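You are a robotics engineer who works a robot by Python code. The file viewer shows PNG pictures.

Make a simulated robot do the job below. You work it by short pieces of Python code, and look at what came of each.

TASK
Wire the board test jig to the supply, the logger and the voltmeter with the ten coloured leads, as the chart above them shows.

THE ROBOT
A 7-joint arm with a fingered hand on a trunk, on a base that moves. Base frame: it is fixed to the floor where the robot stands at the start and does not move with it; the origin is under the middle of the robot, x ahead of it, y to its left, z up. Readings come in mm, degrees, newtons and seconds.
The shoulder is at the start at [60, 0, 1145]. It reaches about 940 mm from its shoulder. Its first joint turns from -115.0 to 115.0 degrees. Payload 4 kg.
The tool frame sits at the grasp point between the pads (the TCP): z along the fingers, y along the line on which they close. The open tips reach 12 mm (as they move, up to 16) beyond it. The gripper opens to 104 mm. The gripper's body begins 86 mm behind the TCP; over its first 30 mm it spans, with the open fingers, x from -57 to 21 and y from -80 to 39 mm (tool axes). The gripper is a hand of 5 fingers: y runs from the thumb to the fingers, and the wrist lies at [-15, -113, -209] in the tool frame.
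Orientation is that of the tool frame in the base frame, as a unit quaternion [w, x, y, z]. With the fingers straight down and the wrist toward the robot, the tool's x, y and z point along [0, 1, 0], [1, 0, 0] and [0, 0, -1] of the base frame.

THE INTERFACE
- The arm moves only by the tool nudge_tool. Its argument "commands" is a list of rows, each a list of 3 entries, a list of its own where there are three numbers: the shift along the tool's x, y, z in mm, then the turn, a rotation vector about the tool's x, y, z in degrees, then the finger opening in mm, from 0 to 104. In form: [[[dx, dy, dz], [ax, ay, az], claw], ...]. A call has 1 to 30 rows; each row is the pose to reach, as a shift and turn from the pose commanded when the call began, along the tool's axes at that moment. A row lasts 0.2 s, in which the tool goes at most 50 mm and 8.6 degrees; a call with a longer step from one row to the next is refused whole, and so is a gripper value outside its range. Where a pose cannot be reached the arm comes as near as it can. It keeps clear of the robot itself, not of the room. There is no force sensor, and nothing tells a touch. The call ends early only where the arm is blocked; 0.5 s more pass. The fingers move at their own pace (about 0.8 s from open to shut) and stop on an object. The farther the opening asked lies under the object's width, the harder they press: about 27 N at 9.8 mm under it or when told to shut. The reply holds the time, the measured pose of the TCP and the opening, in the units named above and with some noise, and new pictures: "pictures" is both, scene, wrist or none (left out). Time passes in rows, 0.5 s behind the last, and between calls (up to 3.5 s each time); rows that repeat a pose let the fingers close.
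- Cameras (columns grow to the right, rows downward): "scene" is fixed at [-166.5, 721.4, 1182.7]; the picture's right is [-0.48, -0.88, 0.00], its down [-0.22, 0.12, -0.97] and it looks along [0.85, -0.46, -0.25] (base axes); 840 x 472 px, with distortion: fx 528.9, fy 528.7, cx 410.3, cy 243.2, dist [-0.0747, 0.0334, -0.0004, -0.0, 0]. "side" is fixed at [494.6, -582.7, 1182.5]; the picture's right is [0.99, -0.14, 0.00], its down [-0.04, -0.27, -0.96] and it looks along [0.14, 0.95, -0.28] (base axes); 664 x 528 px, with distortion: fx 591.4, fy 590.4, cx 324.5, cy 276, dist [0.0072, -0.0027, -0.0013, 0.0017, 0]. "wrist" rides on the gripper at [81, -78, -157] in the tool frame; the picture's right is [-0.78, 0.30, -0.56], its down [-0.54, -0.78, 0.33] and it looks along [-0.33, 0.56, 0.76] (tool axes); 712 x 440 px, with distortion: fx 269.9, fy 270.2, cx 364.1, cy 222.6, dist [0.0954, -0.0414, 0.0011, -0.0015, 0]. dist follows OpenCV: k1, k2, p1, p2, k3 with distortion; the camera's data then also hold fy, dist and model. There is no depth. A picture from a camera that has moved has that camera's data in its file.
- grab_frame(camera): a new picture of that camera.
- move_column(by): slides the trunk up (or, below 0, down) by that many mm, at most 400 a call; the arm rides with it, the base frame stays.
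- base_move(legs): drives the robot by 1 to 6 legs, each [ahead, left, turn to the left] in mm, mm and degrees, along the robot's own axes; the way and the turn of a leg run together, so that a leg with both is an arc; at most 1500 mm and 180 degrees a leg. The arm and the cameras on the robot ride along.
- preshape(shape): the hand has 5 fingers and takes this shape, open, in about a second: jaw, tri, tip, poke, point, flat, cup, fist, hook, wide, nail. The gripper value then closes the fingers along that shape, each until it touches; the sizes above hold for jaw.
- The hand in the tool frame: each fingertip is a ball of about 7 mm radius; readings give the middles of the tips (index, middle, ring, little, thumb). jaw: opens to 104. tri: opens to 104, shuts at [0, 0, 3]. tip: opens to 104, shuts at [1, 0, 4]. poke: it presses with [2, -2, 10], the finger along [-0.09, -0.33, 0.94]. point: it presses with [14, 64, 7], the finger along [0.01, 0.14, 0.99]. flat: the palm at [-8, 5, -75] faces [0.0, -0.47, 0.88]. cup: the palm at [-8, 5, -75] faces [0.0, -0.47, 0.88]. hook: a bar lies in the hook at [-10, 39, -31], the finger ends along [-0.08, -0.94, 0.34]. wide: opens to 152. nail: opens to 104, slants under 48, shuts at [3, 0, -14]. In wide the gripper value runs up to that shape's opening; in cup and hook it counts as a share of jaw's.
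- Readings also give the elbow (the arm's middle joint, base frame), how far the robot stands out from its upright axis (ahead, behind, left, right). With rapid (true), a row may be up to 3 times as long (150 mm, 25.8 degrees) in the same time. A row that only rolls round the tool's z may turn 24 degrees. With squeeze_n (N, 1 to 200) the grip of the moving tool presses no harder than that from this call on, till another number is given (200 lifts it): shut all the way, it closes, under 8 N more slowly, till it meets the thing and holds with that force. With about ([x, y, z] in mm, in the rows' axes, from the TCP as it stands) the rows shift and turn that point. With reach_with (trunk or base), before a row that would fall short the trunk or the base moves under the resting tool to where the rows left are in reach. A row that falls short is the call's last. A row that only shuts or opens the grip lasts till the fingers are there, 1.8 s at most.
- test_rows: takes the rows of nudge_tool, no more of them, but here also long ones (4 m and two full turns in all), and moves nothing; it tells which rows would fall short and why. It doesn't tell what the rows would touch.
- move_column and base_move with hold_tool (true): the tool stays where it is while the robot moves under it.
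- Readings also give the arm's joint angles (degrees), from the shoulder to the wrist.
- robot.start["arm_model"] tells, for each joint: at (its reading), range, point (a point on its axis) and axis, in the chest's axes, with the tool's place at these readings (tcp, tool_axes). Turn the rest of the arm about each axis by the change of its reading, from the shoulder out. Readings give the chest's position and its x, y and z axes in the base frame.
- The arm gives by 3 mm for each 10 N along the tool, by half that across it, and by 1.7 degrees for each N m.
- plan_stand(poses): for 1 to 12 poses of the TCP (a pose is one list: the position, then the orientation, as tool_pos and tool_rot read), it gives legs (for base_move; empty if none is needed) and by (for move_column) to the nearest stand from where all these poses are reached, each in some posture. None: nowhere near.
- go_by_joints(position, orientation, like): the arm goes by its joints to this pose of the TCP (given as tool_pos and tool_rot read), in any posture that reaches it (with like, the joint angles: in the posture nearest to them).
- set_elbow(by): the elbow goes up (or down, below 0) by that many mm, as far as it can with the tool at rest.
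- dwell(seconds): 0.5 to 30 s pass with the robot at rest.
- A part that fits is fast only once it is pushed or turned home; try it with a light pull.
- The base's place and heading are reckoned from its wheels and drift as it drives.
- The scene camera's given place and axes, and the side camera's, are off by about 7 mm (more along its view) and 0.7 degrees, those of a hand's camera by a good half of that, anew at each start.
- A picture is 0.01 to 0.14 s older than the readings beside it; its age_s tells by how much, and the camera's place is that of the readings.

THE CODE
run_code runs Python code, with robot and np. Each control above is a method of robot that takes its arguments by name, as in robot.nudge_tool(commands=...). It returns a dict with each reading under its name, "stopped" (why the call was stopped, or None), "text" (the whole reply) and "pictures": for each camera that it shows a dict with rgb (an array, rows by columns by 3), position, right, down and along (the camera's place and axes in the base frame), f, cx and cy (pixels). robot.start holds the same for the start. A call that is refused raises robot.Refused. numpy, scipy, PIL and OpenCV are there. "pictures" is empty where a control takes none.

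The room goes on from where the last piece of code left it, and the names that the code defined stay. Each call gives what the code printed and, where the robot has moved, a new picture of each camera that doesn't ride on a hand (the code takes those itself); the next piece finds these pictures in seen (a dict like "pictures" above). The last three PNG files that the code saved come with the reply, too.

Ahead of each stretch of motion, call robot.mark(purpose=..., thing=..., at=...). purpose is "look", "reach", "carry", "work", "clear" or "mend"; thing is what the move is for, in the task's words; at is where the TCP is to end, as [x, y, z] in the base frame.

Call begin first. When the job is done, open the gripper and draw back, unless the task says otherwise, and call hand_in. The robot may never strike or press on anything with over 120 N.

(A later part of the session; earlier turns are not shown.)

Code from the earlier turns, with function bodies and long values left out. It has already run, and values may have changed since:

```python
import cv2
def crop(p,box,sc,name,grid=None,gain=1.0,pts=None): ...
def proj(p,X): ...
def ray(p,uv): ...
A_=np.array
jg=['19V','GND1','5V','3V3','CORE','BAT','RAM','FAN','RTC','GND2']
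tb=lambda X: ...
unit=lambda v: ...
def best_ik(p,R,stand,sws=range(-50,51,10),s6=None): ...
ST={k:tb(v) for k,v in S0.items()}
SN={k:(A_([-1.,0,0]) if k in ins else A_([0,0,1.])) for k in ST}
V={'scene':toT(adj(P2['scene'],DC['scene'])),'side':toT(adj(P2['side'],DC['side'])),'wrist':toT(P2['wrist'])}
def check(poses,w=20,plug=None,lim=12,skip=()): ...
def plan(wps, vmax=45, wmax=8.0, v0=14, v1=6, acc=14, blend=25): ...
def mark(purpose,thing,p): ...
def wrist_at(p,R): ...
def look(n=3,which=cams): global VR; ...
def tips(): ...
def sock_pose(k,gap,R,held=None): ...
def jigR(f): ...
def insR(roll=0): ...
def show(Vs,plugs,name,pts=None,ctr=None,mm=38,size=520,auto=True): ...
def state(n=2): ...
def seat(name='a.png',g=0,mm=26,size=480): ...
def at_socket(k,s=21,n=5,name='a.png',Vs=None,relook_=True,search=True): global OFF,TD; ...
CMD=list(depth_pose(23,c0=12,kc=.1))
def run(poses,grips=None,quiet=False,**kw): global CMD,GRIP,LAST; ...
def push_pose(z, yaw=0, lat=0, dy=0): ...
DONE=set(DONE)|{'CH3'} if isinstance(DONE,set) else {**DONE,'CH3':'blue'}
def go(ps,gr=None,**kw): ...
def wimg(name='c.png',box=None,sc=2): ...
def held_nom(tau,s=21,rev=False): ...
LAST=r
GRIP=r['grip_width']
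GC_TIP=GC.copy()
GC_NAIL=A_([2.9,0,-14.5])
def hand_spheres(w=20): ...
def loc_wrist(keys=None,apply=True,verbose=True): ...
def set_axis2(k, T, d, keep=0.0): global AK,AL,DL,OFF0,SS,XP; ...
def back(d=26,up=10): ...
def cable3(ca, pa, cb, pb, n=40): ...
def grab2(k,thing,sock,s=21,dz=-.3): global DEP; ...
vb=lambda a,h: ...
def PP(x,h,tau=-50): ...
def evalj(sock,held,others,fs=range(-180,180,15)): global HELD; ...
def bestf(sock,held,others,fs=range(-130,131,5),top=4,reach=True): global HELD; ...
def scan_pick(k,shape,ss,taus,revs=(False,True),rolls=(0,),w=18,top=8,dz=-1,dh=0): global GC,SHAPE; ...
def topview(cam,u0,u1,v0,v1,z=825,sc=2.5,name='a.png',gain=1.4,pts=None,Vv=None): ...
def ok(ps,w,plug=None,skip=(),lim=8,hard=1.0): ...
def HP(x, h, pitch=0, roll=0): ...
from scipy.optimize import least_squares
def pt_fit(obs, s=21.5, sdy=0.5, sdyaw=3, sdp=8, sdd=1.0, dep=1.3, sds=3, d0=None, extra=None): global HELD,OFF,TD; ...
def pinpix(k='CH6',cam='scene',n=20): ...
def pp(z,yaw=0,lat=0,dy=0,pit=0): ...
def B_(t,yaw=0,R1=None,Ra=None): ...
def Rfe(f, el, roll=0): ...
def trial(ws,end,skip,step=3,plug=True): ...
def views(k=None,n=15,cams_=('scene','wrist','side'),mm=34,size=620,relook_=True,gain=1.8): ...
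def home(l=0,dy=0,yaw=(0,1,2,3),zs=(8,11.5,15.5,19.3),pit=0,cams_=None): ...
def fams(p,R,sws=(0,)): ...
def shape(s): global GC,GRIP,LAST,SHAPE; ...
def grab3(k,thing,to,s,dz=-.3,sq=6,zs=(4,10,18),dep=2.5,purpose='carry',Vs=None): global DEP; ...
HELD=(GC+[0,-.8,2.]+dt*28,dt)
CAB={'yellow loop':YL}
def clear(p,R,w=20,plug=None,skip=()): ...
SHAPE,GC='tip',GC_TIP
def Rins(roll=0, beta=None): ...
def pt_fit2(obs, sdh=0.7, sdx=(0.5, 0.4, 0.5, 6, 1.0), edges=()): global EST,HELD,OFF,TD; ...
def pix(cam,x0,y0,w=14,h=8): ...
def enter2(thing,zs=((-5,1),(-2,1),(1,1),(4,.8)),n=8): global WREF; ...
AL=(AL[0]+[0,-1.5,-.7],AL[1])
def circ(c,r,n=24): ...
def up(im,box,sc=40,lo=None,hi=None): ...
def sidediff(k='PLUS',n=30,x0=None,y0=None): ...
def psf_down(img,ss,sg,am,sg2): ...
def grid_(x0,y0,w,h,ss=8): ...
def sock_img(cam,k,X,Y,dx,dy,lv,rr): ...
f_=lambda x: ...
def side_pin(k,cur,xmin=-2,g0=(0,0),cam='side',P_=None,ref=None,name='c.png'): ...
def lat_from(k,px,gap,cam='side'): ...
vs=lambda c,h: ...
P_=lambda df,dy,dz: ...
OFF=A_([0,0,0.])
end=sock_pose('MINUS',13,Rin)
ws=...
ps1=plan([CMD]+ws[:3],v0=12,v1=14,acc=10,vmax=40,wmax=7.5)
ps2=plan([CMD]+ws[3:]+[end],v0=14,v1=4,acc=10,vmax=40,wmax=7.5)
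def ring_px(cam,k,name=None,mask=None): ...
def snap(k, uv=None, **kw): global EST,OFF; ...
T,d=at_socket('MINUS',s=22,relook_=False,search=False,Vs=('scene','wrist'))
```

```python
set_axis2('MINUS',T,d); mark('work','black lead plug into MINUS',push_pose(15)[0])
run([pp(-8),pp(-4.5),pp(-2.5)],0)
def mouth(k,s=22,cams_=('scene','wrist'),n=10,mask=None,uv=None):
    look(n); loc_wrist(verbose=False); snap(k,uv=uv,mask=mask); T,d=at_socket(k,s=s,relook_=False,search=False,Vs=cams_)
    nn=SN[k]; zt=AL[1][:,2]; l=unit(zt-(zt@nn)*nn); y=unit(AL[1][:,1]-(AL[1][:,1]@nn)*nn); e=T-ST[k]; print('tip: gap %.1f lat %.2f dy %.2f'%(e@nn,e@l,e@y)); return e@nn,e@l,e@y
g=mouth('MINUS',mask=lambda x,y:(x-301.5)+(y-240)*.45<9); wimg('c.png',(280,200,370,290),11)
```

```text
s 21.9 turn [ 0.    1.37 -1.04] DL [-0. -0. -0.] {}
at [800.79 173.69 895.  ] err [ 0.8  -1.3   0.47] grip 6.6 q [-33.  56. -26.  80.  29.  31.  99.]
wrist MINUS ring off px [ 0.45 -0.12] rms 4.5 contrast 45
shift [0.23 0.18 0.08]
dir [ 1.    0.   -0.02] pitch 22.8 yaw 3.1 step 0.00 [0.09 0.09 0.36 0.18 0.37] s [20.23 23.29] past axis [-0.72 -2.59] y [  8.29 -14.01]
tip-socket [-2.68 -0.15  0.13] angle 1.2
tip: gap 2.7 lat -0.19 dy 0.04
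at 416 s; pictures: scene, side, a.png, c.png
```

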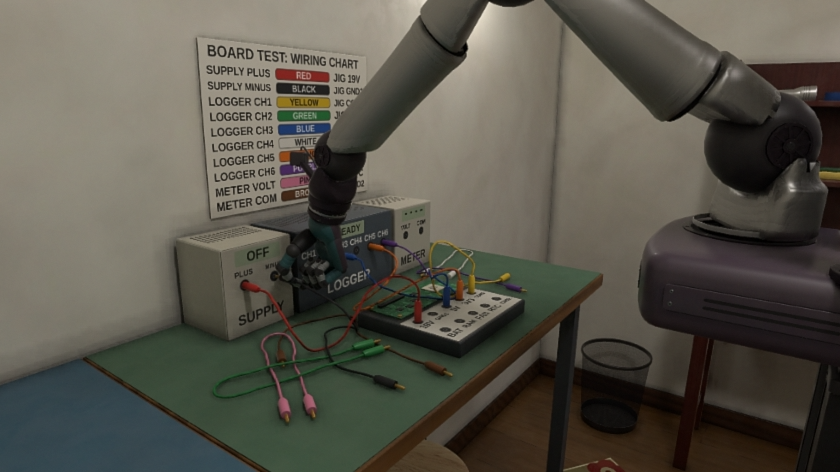

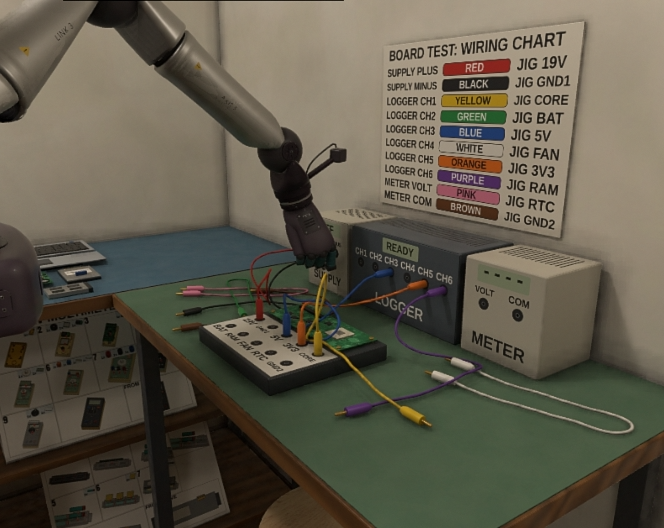

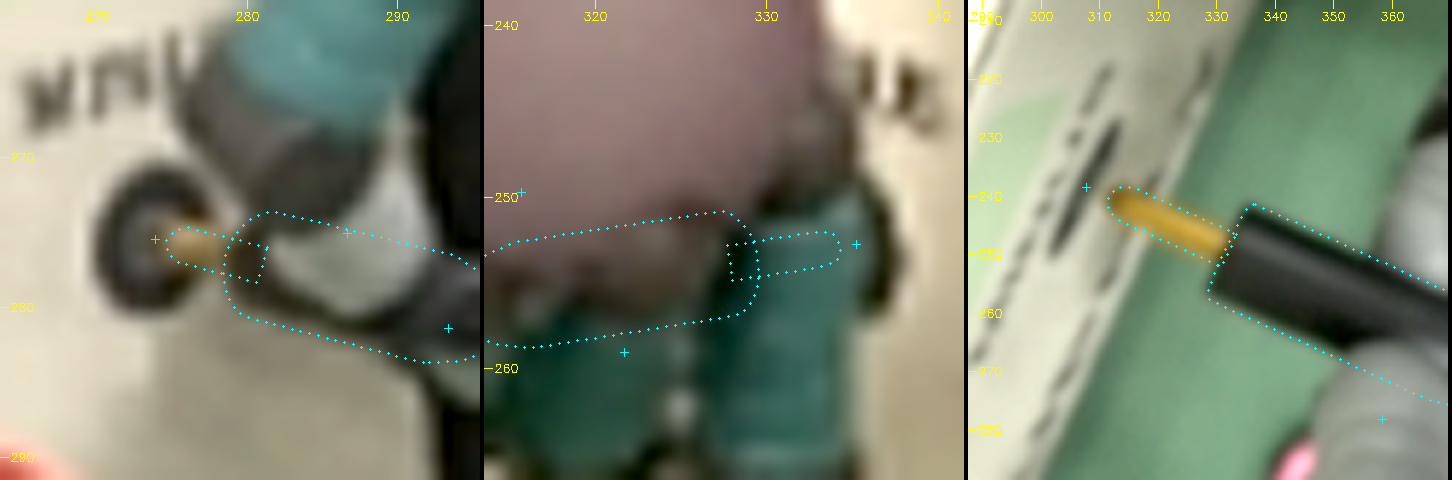

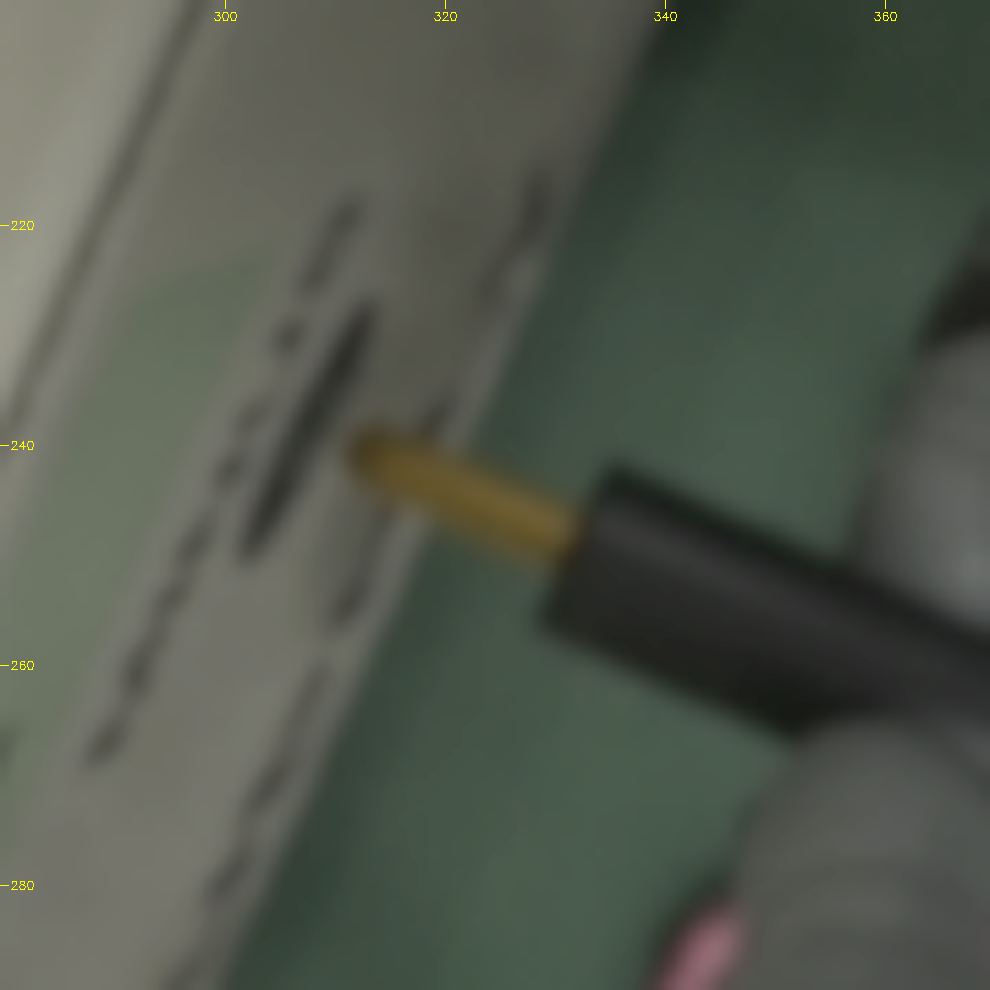

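```python
OFF0=EST[0]-CMD[0]
run([pp(-.3,0,0,.2),pp(2,0,0,.2),pp(5,0,0,.2)],0); gv=state(4); seat(g=10)
```

```text
at [807.32 172.73 894.3 ] err [-0.16 -2.1  -0.11] grip 6.6 q [-32.  57. -26.  78.  29.  32.  99.]
  give 1.3 (lat -0.2, y 1.0) tips over panel [31.78 34.96] past axis [-1.74 -3.72] y [  9.74 -12.26]
at 417 s; pictures: scene, side, a.png
```

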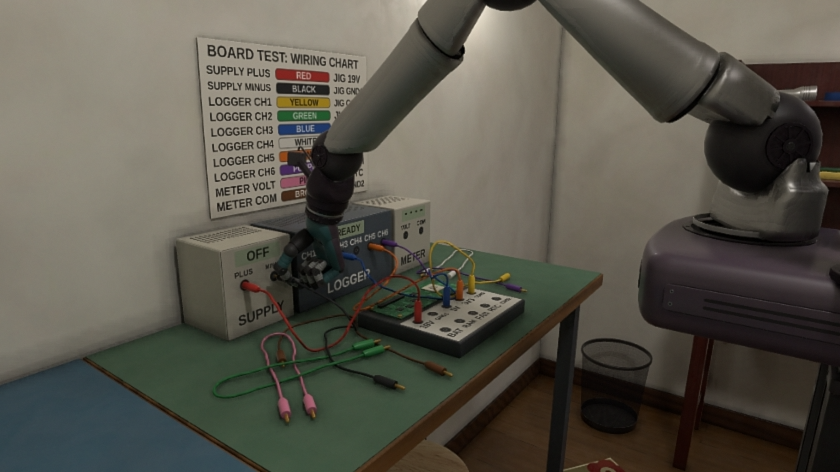

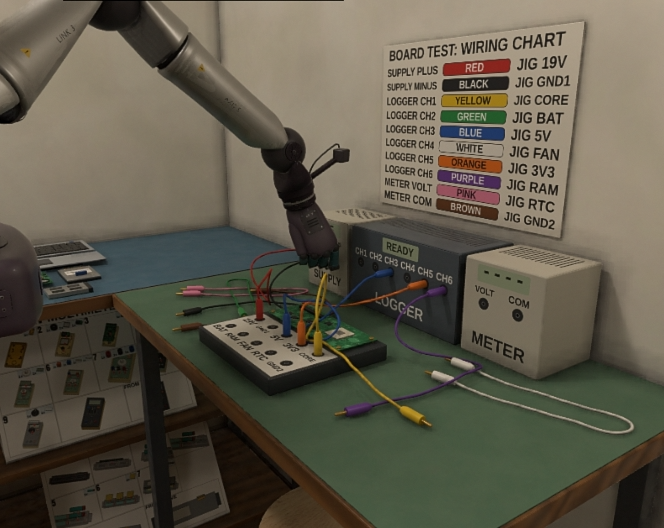

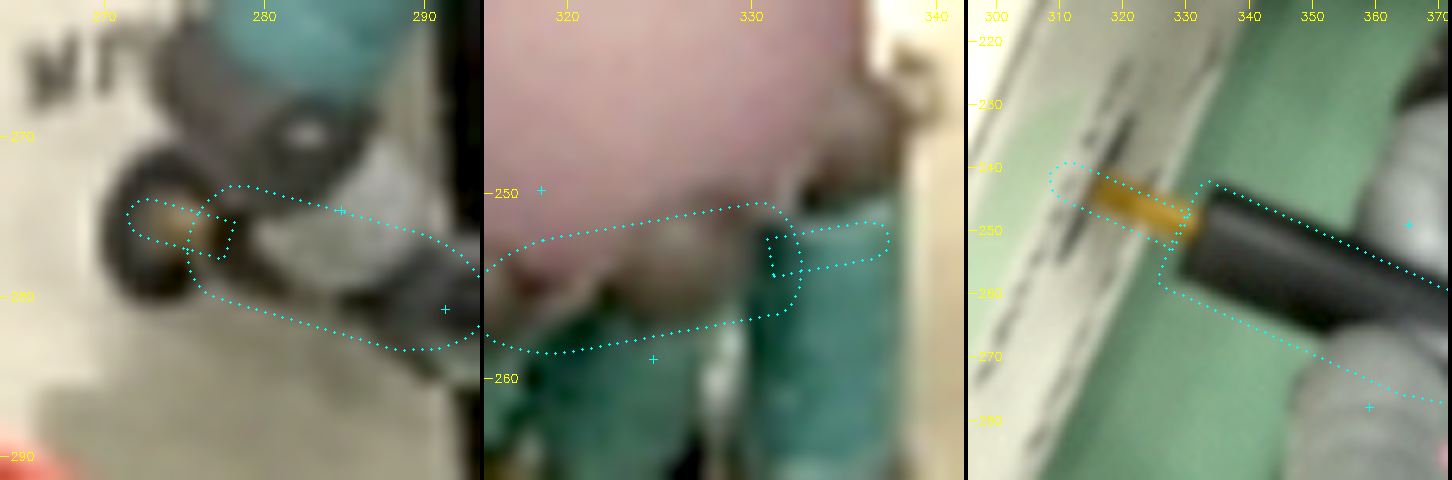

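```python
print(check([pp(17,3,0,-.4)],10,lim=14))
home(0,-.4,zs=(8.5,12,16,19.6),cams_=('scene','wrist'))
```

```text
{('instr', 'thumb'): (12.4, 0), ('instr', 'index'): (12.5, 0)}
at [820.09 174.96 894.5 ] err [-1.99 -0.23 -0.19] grip 5.5 q [-32.  60. -28.  73.  29.  37. 103.]
  give 3.3 (lat 0.2, y -0.6) tips over panel [19.66 22.71] past axis [-1.3  -2.44] y [  8.2  -12.35]
at 418 s; pictures: scene, side, a.png
```

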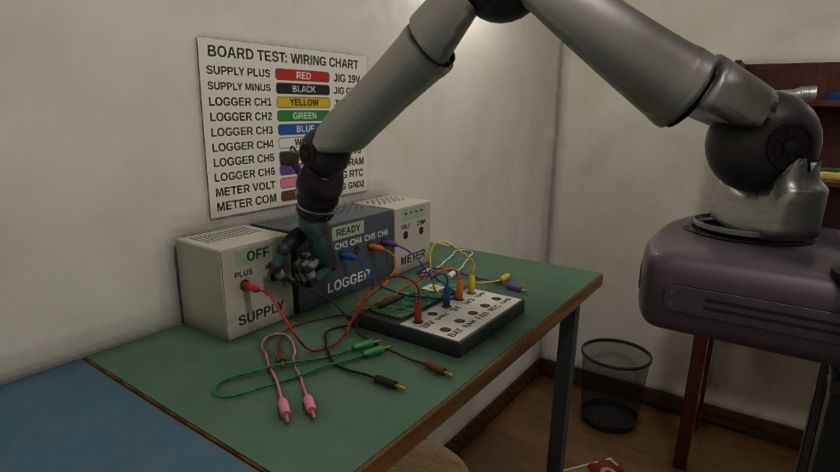

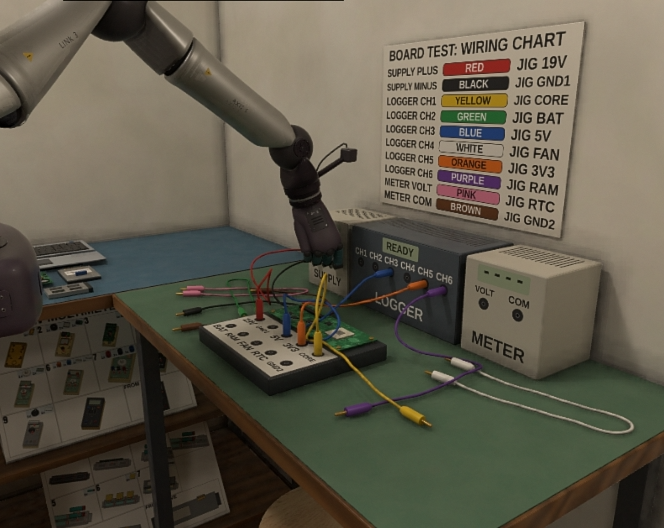

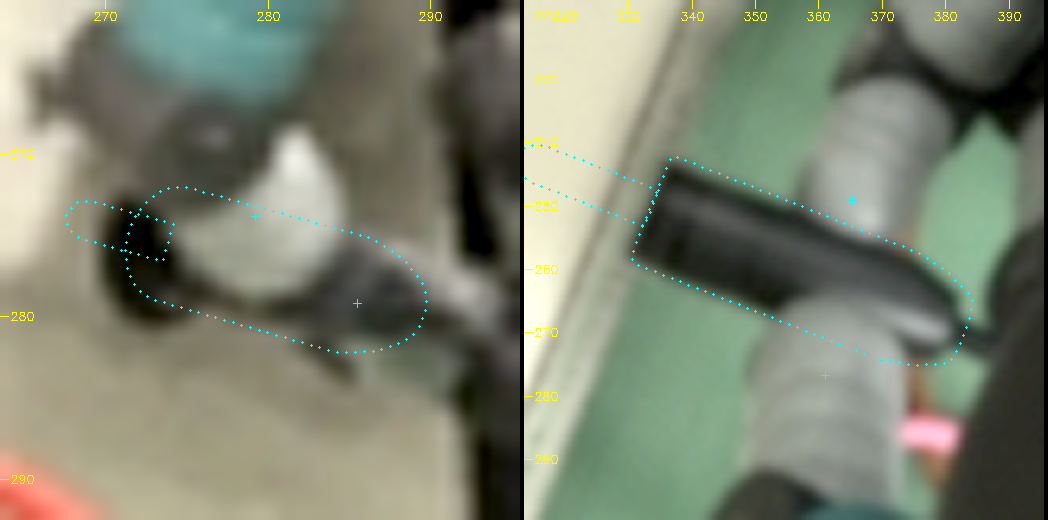

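```python
run([pp(16,1.5,0,-.4),pp(14.0,1,0,-.4)],0); state(8)
show({c:V[c] for c in ('scene','wrist')},[(ST[AK]-SN[AK]*15,-SN[AK])],'a.png',tips(),mm=28,ctr=ST[AK]+SN[AK]*16,size=480)
topview('scene',470,840,60,440,z=823,sc=2.6,name='b.png')
wimg('c.png')
```

```text
at [817.78 174.09 894.9 ] err [ 1.29 -1.18  0.15] grip 5.1 q [-32.  59. -27.  75.  29.  34. 101.]
  give -0.3 (lat 0.1, y -0.1) tips over panel [21.38 23.09] past axis [-1.45 -3.72] y [  8.46 -13.16]
at 419 s; pictures: scene, side, a.png, b.png, c.png
```

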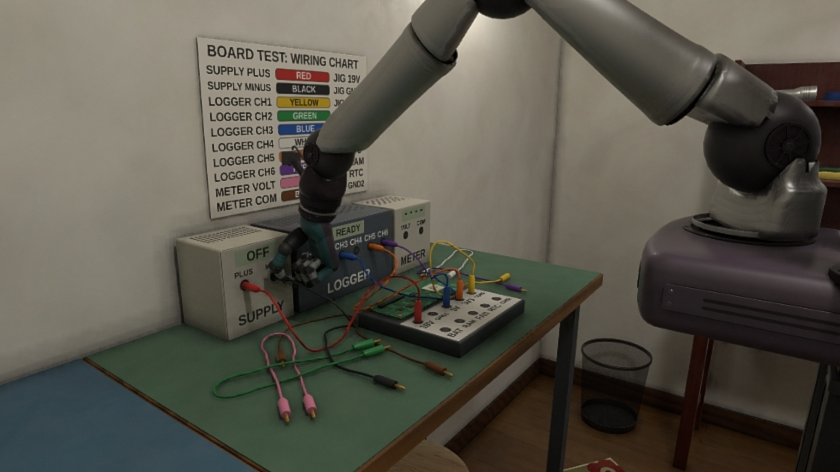

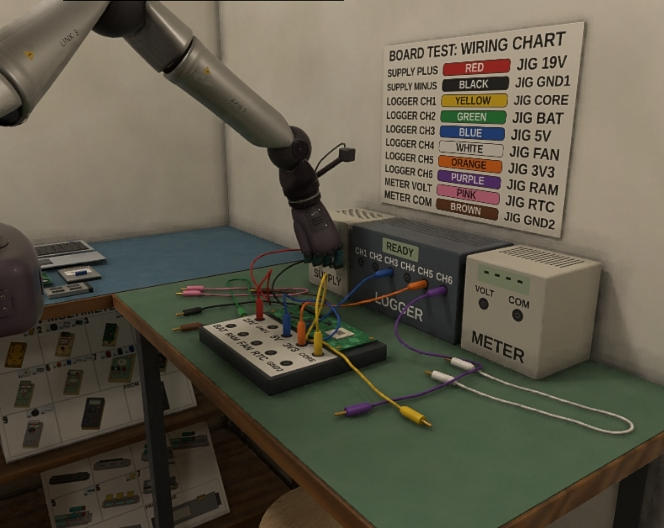

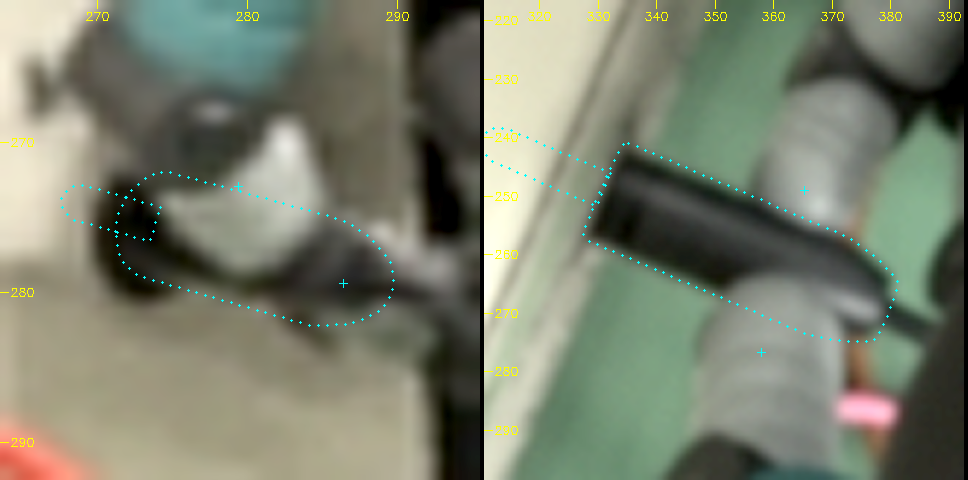

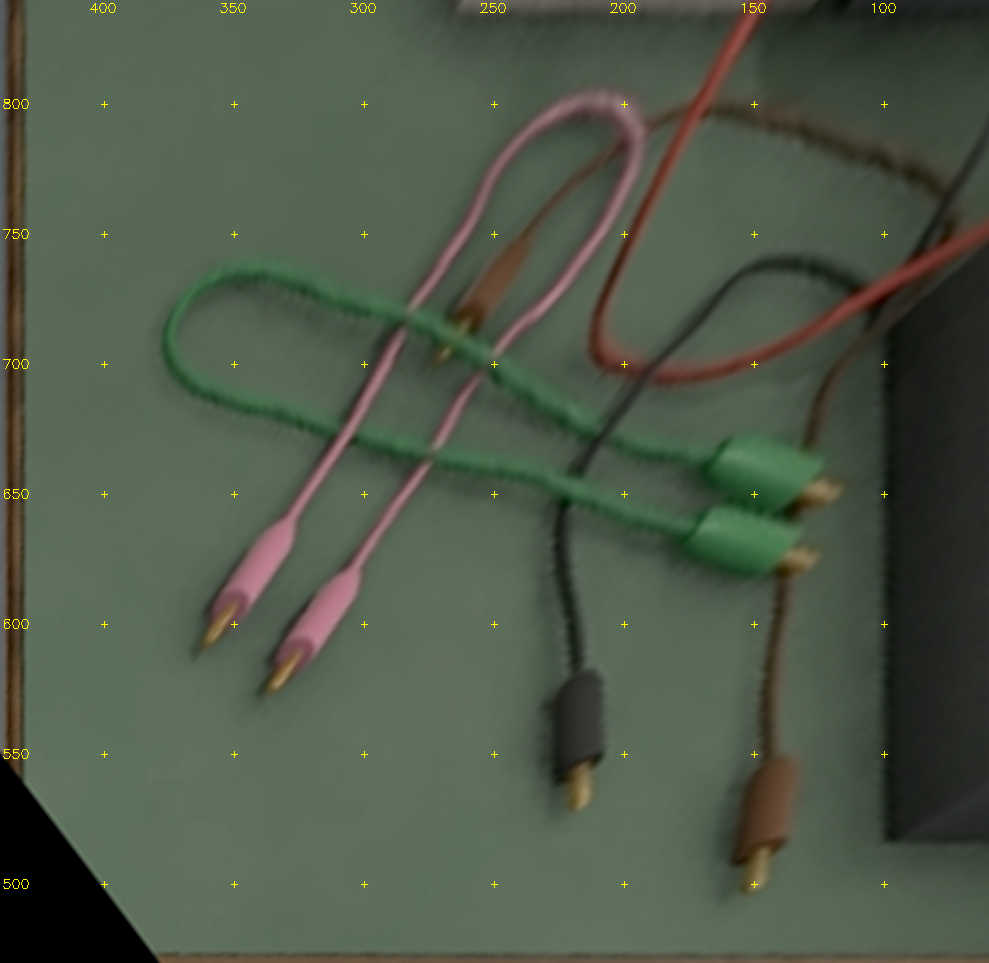

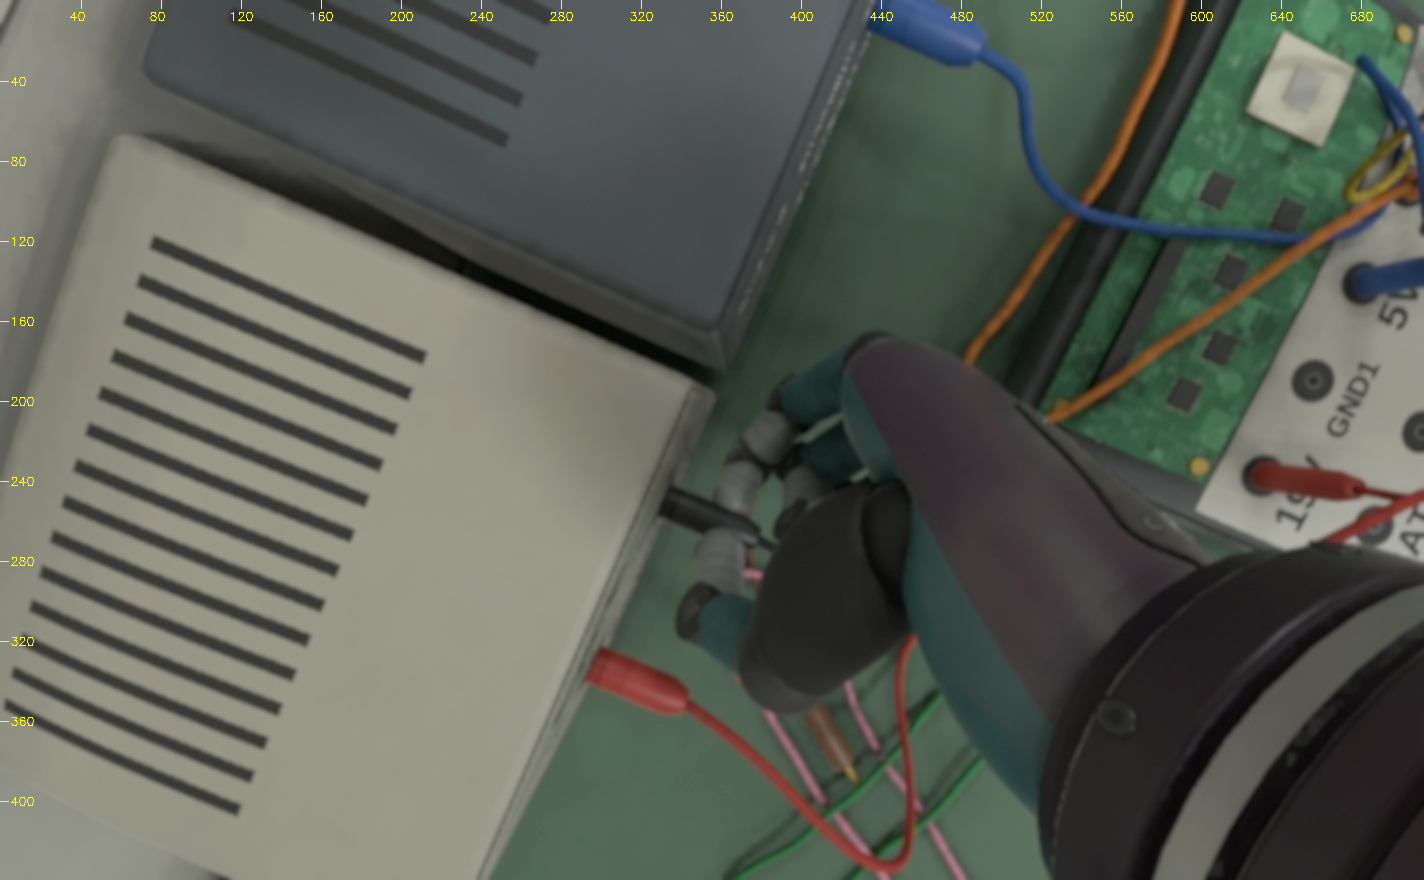

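```python
print(AK, CMD[0], pp(14.0,1,0,-.4)[0], GRIP, DONE)
run([pp(12.7,1,0,-.4)],0); state(8)
show({c:V[c] for c in ('scene','wrist')},[(ST[AK]-SN[AK]*15,-SN[AK])],'a.png',tips(),mm=28,ctr=ST[AK]+SN[AK]*16,size=480)
```

```text
MINUS [816.49 175.27 894.75] [816.49 175.27 894.75] 0 {'3V3': 'orange', 'CH5': 'orange', 'CH3': 'blue', '19V': 'red', '5V': 'blue', 'CH6': 'purple', 'CORE': 'yellow', 'PLUS': 'red'}
at [817.42 174.27 895.  ] err [ 2.23 -1.    0.25] grip 5.0 q [-32.  59. -26.  75.  29.  34. 101.]
  give -1.7 (lat -0.4, y -0.4) tips over panel [21.27 23.01] past axis [-1.85 -4.12] y [  8.1  -13.52]
at 419 s; pictures: scene, side, a.png
```

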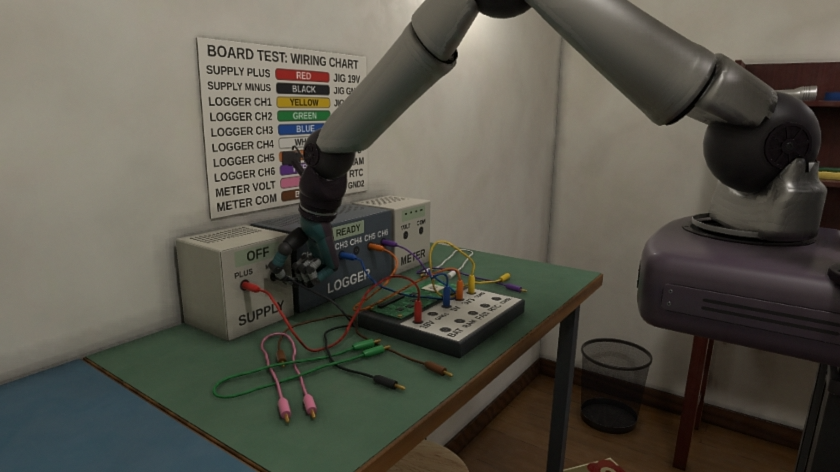

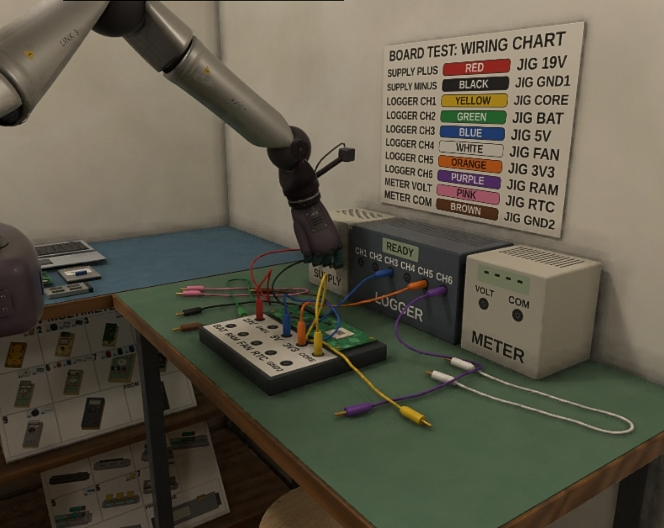

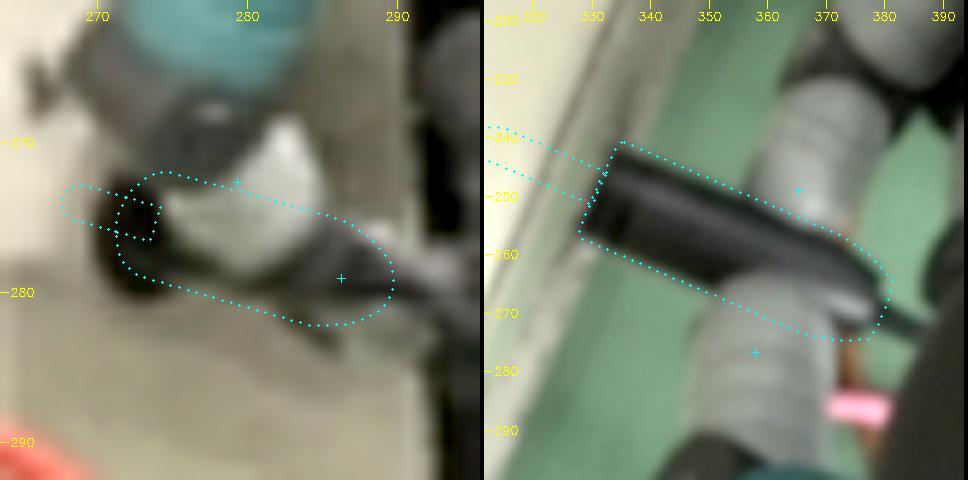

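```python
DONE['MINUS']='black'
look(12)
crop(V['scene'],(200,315,470,430),6,'a.png',grid=10,gain=1.5)
crop(V['side'],(165,265,300,335),10,'b.png',grid=10,gain=1.6)
for H,nm in ((held_nom(20,23),'A20'),(held_nom(30,23),'A30'),(held_nom(-45,23,True),'B45'),(held_nom(-30,23,True),'B30')):
    print(nm); bestf('GND1',H,[],top=4)
```

```text
A20
GND1 -55 clear -3.6 margin 27 [-25.  64.  -0. 125.  40. -81. -71.] [(('red', 'mid'), (-3.6, 0)), (('19V', 'index'), (-3.1, 2))]
GND1 -70 clear -3.8 margin 34 [ -31.   63.    0.  118. -118.   75.  104.] [(('red', 'mid'), (-3.8, 1)), (('red', 'ring'), (-3.1, 2))]
GND1 45 clear -4.1 margin 40 [ 33.  66.  10.  98.  61.  73. 122.] [(('5V', 'thumb'), (-4.1, 2)), (('yellow loop', 'wrist'), (-3.7, 2))]
GND1 -5 clear -4.6 margin 25 [ 16.  64.  -0. 127. 133.  81.  94.] [(('19V', 'mid'), (-4.6, 2)), (('19V', 'index'), (-2.8, 2))]
A30
GND1 45 clear -1.3 margin 40 [ 22.  62.   0.  99.  65.  74. 129.] [(('5V', 'thumb'), (-1.3, 2)), (('yellow loop', 'wrist'), (-0.9, 2))]
GND1 40 clear -4.8 margin 40 [ 23.  61.   0. 102.  70.  72. 127.] [(('5V', 'thumb'), (-4.8, 2)), (('yellow loop', 'wrist'), (7.4, 2))]
GND1 -50 clear -5.2 margin 22 [-19.  58.   0. 130.  26. -73. -67.] [(('red', 'mid'), (-5.2, 1)), (('19V', 'index'), (-4.9, 2))]
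GND1 -5 clear -5.2 margin 25 [ 15.  58.  -0. 127. 131.  70. 105.] [(('19V', 'mid'), (-5.2, 2)), (('19V', 'index'), (-3.5, 2))]
B45
GND1 0 clear -5.0 margin 31 [ -28.   55.    0.  121. -103.   55. -126.] [(('19V', 'thumb'), (-5.0, 2)), (('5V', 'index'), (-1.9, 2))]
GND1 5 clear -5.0 margin 29 [ -26.   55.    0.  123. -111.   55. -123.] [(('5V', 'index'), (-5.0, 2)), (('19V', 'thumb'), (-2.7, 2))]
GND1 -45 clear -5.6 margin 38 [-20.  62.  11.  94. 123. -76.  41.] [(('red', 'thumb'), (-5.6, 0)), (('19V', 'thumb'), (-3.4, 2))]
GND1 -5 clear -6.4 margin 34 [ -29.   56.    0.  118.  -95.   55. -129.] [(('19V', 'thumb'), (-6.4, 2)), (('red', 'thumb'), (-2.7, 1))]
B30
GND1 -65 clear -8.0 margin 30 [ -41.   74.  -19.   77.  -25.   82. -141.] [(('jig', 'lit'), (-8.0, 2)), (('red', 'thumb'), (-4.2, 0))]
GND1 -60 clear -8.0 margin 33 [ -36.   72.  -10.   80.  -37.   82. -136.] [(('jig', 'lit'), (-8.0, 2)), (('red', 'thumb'), (-1.9, 0))]
GND1 -55 clear -8.0 margin 36 [ -37.   70.  -10.   84.  -40.   78. -135.] [(('jig', 'lit'), (-8.0, 2)), (('red', 'thumb'), (-2.3, 0))]
GND1 -50 clear -8.0 margin 37 [ -38.   69.  -10.   88.  -44.   75. -134.] [(('jig', 'lit'), (-8.0, 2)), (('red', 'thumb'), (-2.8, 0))]
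at 419 s; pictures: a.png, b.png
```

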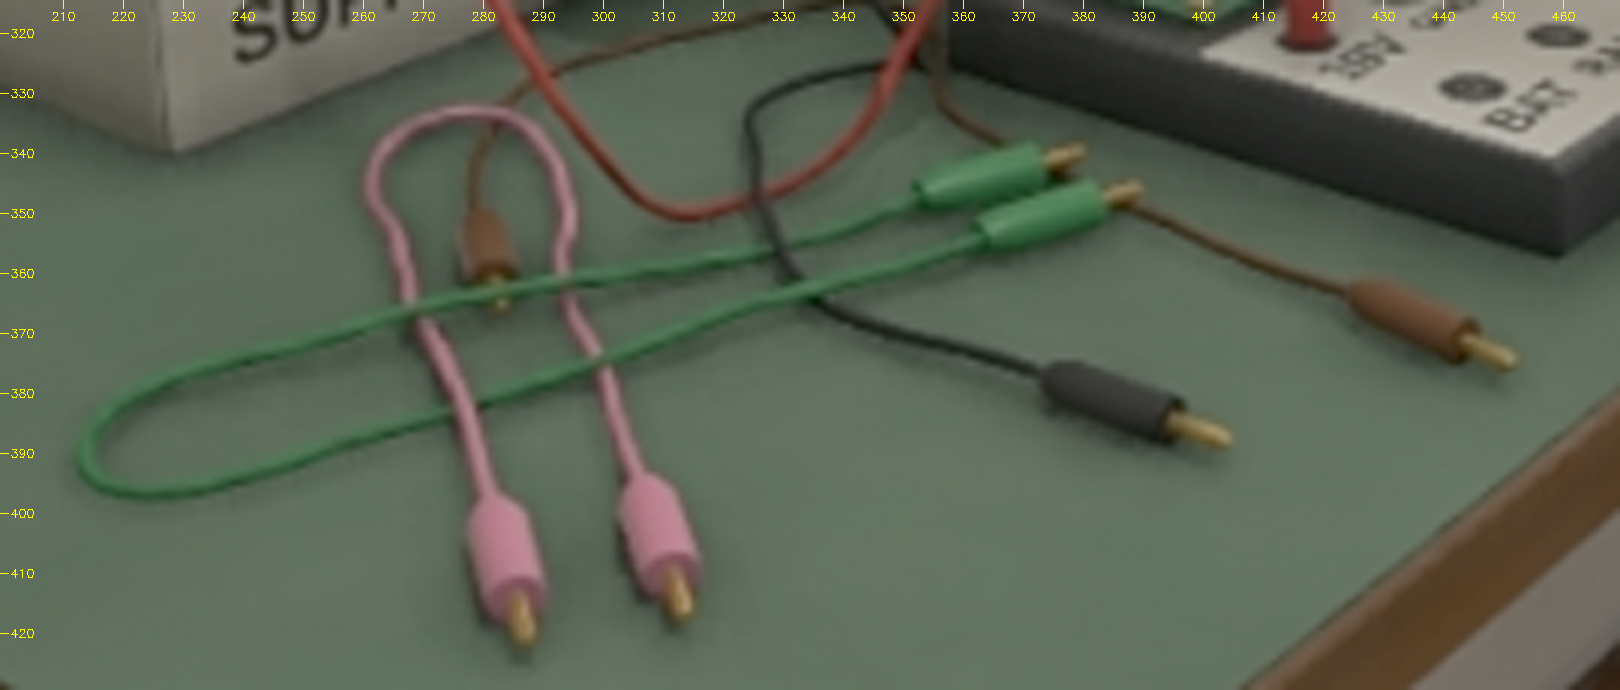

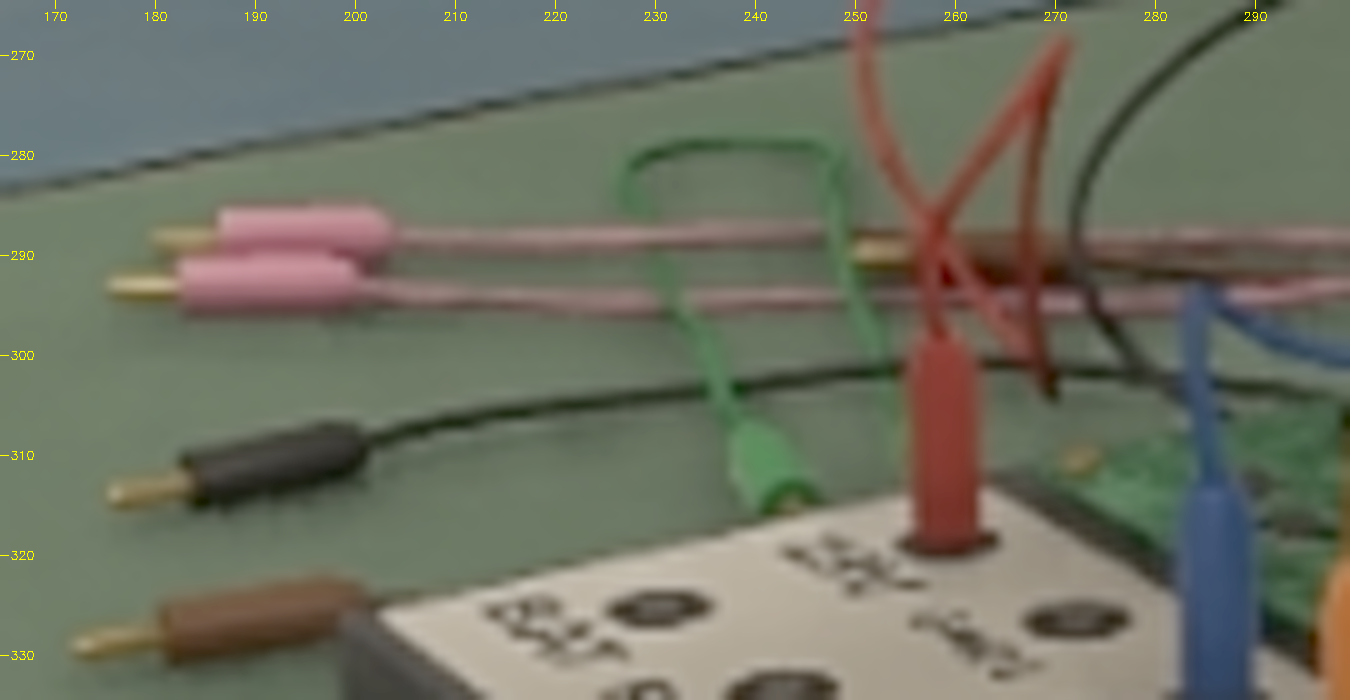

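```python
def nb_clear(p,R,w,socks):
    S=hand_spheres(w); Cc=p+A_([s[0] for s in S])@R.T; rr=A_([s[1] for s in S]); nm=[s[2] for s in S]; out={}
    tt=A_([0,7,14,20,25,28,31,33.]); ra=A_([6,6,6,6,6,5.4,4,2.6]); tc=A_([37,42,47,52.])
    for k in socks:
        for t_,r_,tag in ((tt,ra,''),(tc,np.full(4,1.7),'cord')):
            P=ST[k]+np.outer(t_,SN[k]); d=(np.linalg.norm(Cc[:,None]-P[None],axis=2)-r_[None]).min(1)-rr; i=np.argmin(d); out[k+tag]=(round(float(d[i]),1),nm[i])
    return out
def scanf(sock,shape_,helds,socks,fs,top=5,gaps=(-5,-15),tilt=(0,)):
    global HELD,SHAPE,GC
    H0,S0,G0=HELD,SHAPE,GC; SHAPE=shape_; GC=GC_NAIL if shape_=='nail' else GC_TIP; pc=tb(LAST['chest position']); D=dict(DONE); DONE.clear()
    try:
      for a in helds:
        HELD=held_nom(*a); out=[]
        for f_ in fs:
            R=jigR(f_) if sock in jg else insR(f_); o={}
            for g in gaps:
                p=sock_pose(sock,g,R)[0]; c=nb_clear(p,R,9,socks); c.update({k[0]:(round(float(v),1),k[1]) for k,v in sorted(clear(p,R,9).items(),key=lambda t:-t[1])})
                for k,v in c.items():
                    if v[0]<o.get(k,(99,))[0]: o[k]=v
            soft=lambda k:('cord' in k)*4+(k in CAB)*14
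            out.append((min(v[0]+soft(k) for k,v in o.items()),f_,R,p,sorted(o.items(),key=lambda t:t[1][0])[:4]))
        n=0
        for c,f_,R,p,o in sorted(out,key=lambda t:-t[0]):
            m,q,sw=best_ik(p,R,(127,-4,0,pc[2]))
            if m>0:
                print(shape_,a,'f',f_,'score %.1f margin %.0f'%(c,m),q.round(),o); n+=1
                if n>=top: break
    finally: HELD,SHAPE,GC=H0,S0,G0; DONE.update(D)
scanf('GND1','nail',[(20,24),(30,24),(38,24),(-45,24,True),(-55,24,True)],['19V','5V','3V3'],range(-130,131,5),top=4)
scanf('GND1','tip',[(20,23),(30,23),(-45,23,True)],['19V','5V','3V3'],range(-130,131,5),top=3)
```

```text
nail (20, 24) f -90 score 6.7 margin 40 [-34.  64.  -0. 106. -92.  73.  92.] [('red', (-7.2, 'palm')), ('table', (6.7, 'cam')), ('pcb', (8.7, 'index')), ('19Vcord', (9.0, 'mid'))]
nail (20, 24) f -80 score 6.7 margin 40 [ -33.   63.    0.  112. -104.   73.   98.] [('red', (-5.8, 'mid')), ('table', (6.7, 'cam')), ('pcb', (8.8, 'index')), ('brown2', (9.9, 'cam'))]
nail (20, 24) f -75 score 6.7 margin 37 [ -32.   63.    0.  115. -111.   74.  101.] [('red', (-7.0, 'mid')), ('table', (6.7, 'cam')), ('brown2', (8.6, 'cam')), ('pcb', (8.9, 'index'))]
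nail (20, 24) f -70 score 6.7 margin 34 [ -31.   63.   -0.  118. -118.   75.  104.] [('red', (-4.2, 'mid')), ('table', (6.7, 'cam')), ('19V', (7.4, 'index')), ('pcb', (9.0, 'index'))]
nail (30, 24) f -75 score 8.3 margin 33 [ -29.   58.    0.  119. -115.   65.  106.] [('red', (-5.7, 'mid')), ('19Vcord', (8.9, 'palm')), ('pcb', (9.4, 'index')), ('19V', (13.4, 'index'))]
nail (30, 24) f -65 score 8.2 margin 28 [ -26.   57.   -0.  124. -130.   67.  110.] [('red', (-4.2, 'mid')), ('19Vcord', (5.4, 'index')), ('19V', (8.2, 'index')), ('pcb', (9.8, 'index'))]
nail (30, 24) f -70 score 7.8 margin 30 [ -28.   57.    0.  122. -123.   66.  108.] [('red', (-6.2, 'mid')), ('19Vcord', (8.4, 'index')), ('pcb', (9.6, 'index')), ('19V', (10.6, 'index'))]
nail (30, 24) f -85 score 7.6 margin 39 [ -31.   58.    0.  113. -101.   64.  100.] [('red', (-6.4, 'mid')), ('pcb', (9.3, 'index')), ('19Vcord', (11.7, 'palm')), ('jig', (16.8, 'index'))]
nail (38, 24) f 110 score 9.0 margin 12 [ 17.  75.  20.  61.   3. 102. 140.] [('yellow loop', (-5.0, 'thumb')), ('5Vcord', (7.0, 'palm')), ('3V3cord', (8.8, 'palm')), ('pcb', (9.6, 'thumb'))]
nail (38, 24) f 115 score 8.7 margin 10 [ 10.  74.  10.  59.   7. 105. 133.] [('yellow loop', (-0.7, 'palm')), ('5Vcord', (4.7, 'index')), ('3V3cord', (9.6, 'palm')), ('pcb', (9.6, 'thumb'))]
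nail (38, 24) f -80 score 7.4 margin 33 [ -28.   54.    0.  119. -112.   57.  107.] [('red', (-6.6, 'index')), ('19Vcord', (8.7, 'palm')), ('pcb', (9.7, 'index')), ('jig', (16.7, 'index'))]
nail (38, 24) f -75 score 7.2 margin 31 [ -26.   53.    0.  121. -120.   58.  110.] [('red', (-6.8, 'index')), ('19Vcord', (7.5, 'palm')), ('pcb', (9.8, 'index')), ('jig', (16.7, 'index'))]
nail (-45, 24, True) f -60 score 3.7 margin 31 [ -18.   65.   11.   84.  -46.   84. -139.] [('red', (-5.4, 'thumb')), ('jig', (3.7, 'lit')), ('19Vcord', (4.8, 'thumb')), ('19V', (5.9, 'ring'))]
nail (-45, 24, True) f -55 score 3.7 margin 33 [-19.  64.  11.  87. 130. -81.  41.] [('red', (-1.7, 'thumb')), ('19Vcord', (1.8, 'thumb')), ('jig', (3.7, 'lit')), ('19V', (7.4, 'thumb'))]
nail (-45, 24, True) f -50 score 3.4 margin 36 [-20.  63.  11.  90. 126. -79.  40.] [('red', (-1.5, 'thumb')), ('19Vcord', (-0.6, 'thumb')), ('jig', (3.7, 'lit')), ('19V', (4.1, 'thumb'))]
nail (-45, 24, True) f -65 score 2.2 margin 28 [ -18.   67.   10.   81.  -43.   86. -139.] [('red', (-9.5, 'thumb')), ('19V', (2.2, 'ring')), ('jig', (3.7, 'lit')), ('19Vcord', (6.5, 'ring'))]
nail (-55, 24, True) f -50 score 6.0 margin 33 [ -9.  62.  22.  91. 124. -81.  34.] [('red', (-5.1, 'thumb')), ('19Vcord', (2.0, 'thumb')), ('19V', (7.6, 'thumb')), ('pcb', (10.6, 'thumb'))]
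nail (-55, 24, True) f -55 score 5.7 margin 31 [ -9.  63.  22.  88. 127. -83.  35.] [('red', (-8.3, 'thumb')), ('19Vcord', (4.8, 'thumb')), ('pcb', (9.8, 'thumb')), ('19V', (10.4, 'ring'))]
nail (-55, 24, True) f -45 score 3.8 margin 35 [-17.  59.  11.  94. 128. -73.  29.] [('red', (-4.1, 'thumb')), ('19Vcord', (-0.2, 'thumb')), ('19V', (4.5, 'thumb')), ('pcb', (11.6, 'thumb'))]
nail (-55, 24, True) f -60 score 3.6 margin 29 [ -8.  64.  22.  85. 130. -85.  36.] [('red', (-10.4, 'thumb')), ('19V', (7.0, 'ring')), ('19Vcord', (7.9, 'thumb')), ('pcb', (9.4, 'thumb'))]
tip (20, 23) f 5 score 15.7 margin 27 [ 22.  63.  -0. 125. 116.  78.  95.] [('5V', (15.7, 'thumb')), ('jig', (16.0, 'index')), ('19V', (17.3, 'index')), ('5Vcord', (20.0, 'thumb'))]
tip (20, 23) f 0 score 15.6 margin 25 [ 20.  64.  -0. 127. 124.  80.  93.] [('19V', (15.6, 'index')), ('jig', (16.0, 'index')), ('5V', (16.8, 'thumb')), ('red', (17.3, 'mid'))]
tip (20, 23) f -5 score 13.8 margin 23 [ 16.  64.   0. 129. 132.  83.  92.] [('red', (13.7, 'mid')), ('19V', (13.8, 'index')), ('19Vcord', (13.9, 'mid')), ('jig', (16.0, 'index'))]
tip (30, 23) f 5 score 15.7 margin 26 [ 20.  56.   0. 126. 114.  67. 107.] [('5V', (15.7, 'thumb')), ('jig', (16.1, 'index')), ('19V', (17.1, 'index')), ('19Vcord', (17.5, 'mid'))]
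tip (30, 23) f 0 score 15.5 margin 24 [ 18.  57.   0. 128. 122.  69. 105.] [('19Vcord', (14.0, 'mid')), ('red', (14.7, 'mid')), ('19V', (15.5, 'index')), ('jig', (16.1, 'index'))]
tip (30, 23) f 10 score 13.9 margin 29 [ 22.  56.   0. 123. 107.  66. 110.] [('5V', (13.9, 'thumb')), ('jig', (16.1, 'index')), ('5Vcord', (17.7, 'thumb')), ('19V', (18.2, 'index'))]
tip (-45, 23, True) f -5 score 15.6 margin 31 [ -30.   53.    0.  121.  -94.   55. -129.] [('19V', (15.6, 'thumb')), ('red', (15.7, 'thumb')), ('jig', (15.8, 'thumb')), ('5V', (15.9, 'index'))]
tip (-45, 23, True) f 0 score 14.6 margin 28 [ -28.   52.    0.  124. -102.   55. -126.] [('5V', (14.6, 'index')), ('jig', (15.8, 'thumb')), ('5Vcord', (16.1, 'index')), ('19V', (16.5, 'thumb'))]
tip (-45, 23, True) f -10 score 14.4 margin 34 [ -31.   53.    0.  118.  -87.   56. -132.] [('red', (14.1, 'thumb')), ('19V', (14.4, 'thumb')), ('19Vcord', (15.2, 'thumb')), ('jig', (15.8, 'thumb'))]
at 419 s; pictures: none, as the robot has not moved
```

```python
scanf('GND1','nail',[(20,22),(20,25),(30,25),(12,25)],['19V','5V','3V3'],range(-15,31,5),top=4)
print(A_(LAST['fingertips']))
```

```text
nail (20, 22) f -5 score -2.0 margin 26 [ 16.  64.   0. 126. 133.  81.  94.] [('19V', (-2.0, 'index')), ('5V', (-1.2, 'thumb')), ('red', (-0.6, 'mid')), ('19Vcord', (-0.4, 'mid'))]
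nail (20, 22) f 0 score -3.7 margin 28 [ 18.  64.   0. 124. 125.  79.  95.] [('5V', (-3.7, 'thumb')), ('19V', (0.5, 'index')), ('5Vcord', (0.5, 'thumb')), ('red', (1.9, 'mid'))]
nail (20, 22) f -10 score -4.8 margin 24 [ 12.  65.   0. 128. -39. -84. -86.] [('19V', (-4.8, 'index')), ('red', (-2.4, 'mid')), ('19Vcord', (-2.2, 'mid')), ('5V', (1.5, 'thumb'))]
nail (20, 22) f 5 score -5.6 margin 30 [ 21.  64.   0. 122. 117.  77.  97.] [('5V', (-5.6, 'thumb')), ('5Vcord', (-1.4, 'thumb')), ('19V', (3.0, 'index')), ('red', (4.7, 'mid'))]
nail (20, 25) f -5 score -1.4 margin 25 [ 16.  64.   0. 127. 132.  81.  94.] [('19V', (-1.4, 'index')), ('5V', (-0.6, 'thumb')), ('red', (-0.5, 'mid')), ('19Vcord', (-0.3, 'mid'))]
nail (20, 25) f 0 score -3.1 margin 27 [ 18.  63.   0. 125. 125.  79.  95.] [('5V', (-3.1, 'thumb')), ('5Vcord', (0.4, 'thumb')), ('19V', (1.1, 'index')), ('red', (1.9, 'mid'))]
nail (20, 25) f -10 score -4.2 margin 24 [ 12.  64.  -0. 128. -39. -84. -86.] [('19V', (-4.2, 'index')), ('red', (-2.9, 'mid')), ('19Vcord', (-2.2, 'mid')), ('5V', (2.1, 'thumb'))]
nail (20, 25) f 5 score -5.0 margin 29 [ 21.  63.  -0. 123. 117.  77.  97.] [('5V', (-5.0, 'thumb')), ('5Vcord', (-1.2, 'thumb')), ('19V', (3.3, 'index')), ('red', (4.8, 'mid'))]
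nail (30, 25) f -5 score -1.6 margin 25 [ 15.  57.  -0. 127. 131.  69. 105.] [('red', (-2.5, 'mid')), ('19V', (-1.6, 'index')), ('19Vcord', (-1.6, 'mid')), ('5V', (-1.1, 'thumb'))]
nail (30, 25) f 0 score -3.4 margin 27 [ 17.  57.   0. 125. 123.  68. 107.] [('5V', (-3.4, 'thumb')), ('5Vcord', (-0.2, 'thumb')), ('19Vcord', (0.2, 'mid')), ('red', (0.2, 'mid'))]
nail (30, 25) f -10 score -4.0 margin 23 [ 12.  58.  -0. 129. 139.  71. 104.] [('red', (-4.5, 'mid')), ('19V', (-4.0, 'index')), ('19Vcord', (-2.2, 'mid')), ('5V', (1.5, 'thumb'))]
nail (30, 25) f 30 score -4.5 margin 40 [ 23.  59.   0. 109.  81.  68. 123.] [('5Vcord', (-8.5, 'thumb')), ('5V', (-4.1, 'thumb')), ('19V', (13.3, 'index')), ('jig', (15.5, 'cam'))]
nail (12, 25) f -5 score -1.4 margin 26 [ 25.  70.   8. 125. 128.  83.  81.] [('19V', (-1.4, 'index')), ('5V', (-0.4, 'thumb')), ('red', (0.6, 'mid')), ('19Vcord', (1.2, 'mid'))]
nail (12, 25) f 0 score -2.9 margin 28 [ 28.  69.   8. 123. 120.  80.  83.] [('5V', (-2.9, 'thumb')), ('5Vcord', (1.0, 'thumb')), ('19V', (1.2, 'index')), ('red', (3.4, 'mid'))]
nail (12, 25) f -10 score -4.1 margin 25 [ 22.  71.   8. 127. 136.  87.  80.] [('19V', (-4.1, 'index')), ('red', (-1.9, 'mid')), ('19Vcord', (-1.2, 'mid')), ('5V', (2.3, 'thumb'))]
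nail (12, 25) f 5 score -4.9 margin 31 [ 22.  68.   0. 121. 117.  84.  89.] [('5V', (-4.9, 'thumb')), ('table', (-3.5, 'cam')), ('5Vcord', (-1.1, 'thumb')), ('19V', (3.4, 'index'))]
[[  3.2   9.1 -13.3]
 [ -8.8  -3.1 -59.4]
 [-25.   -3.4 -64.9]
 [-37.3  -6.3 -70.8]
 [  3.  -12.5 -16.2]]
at 419 s; pictures: none, as the robot has not moved
```

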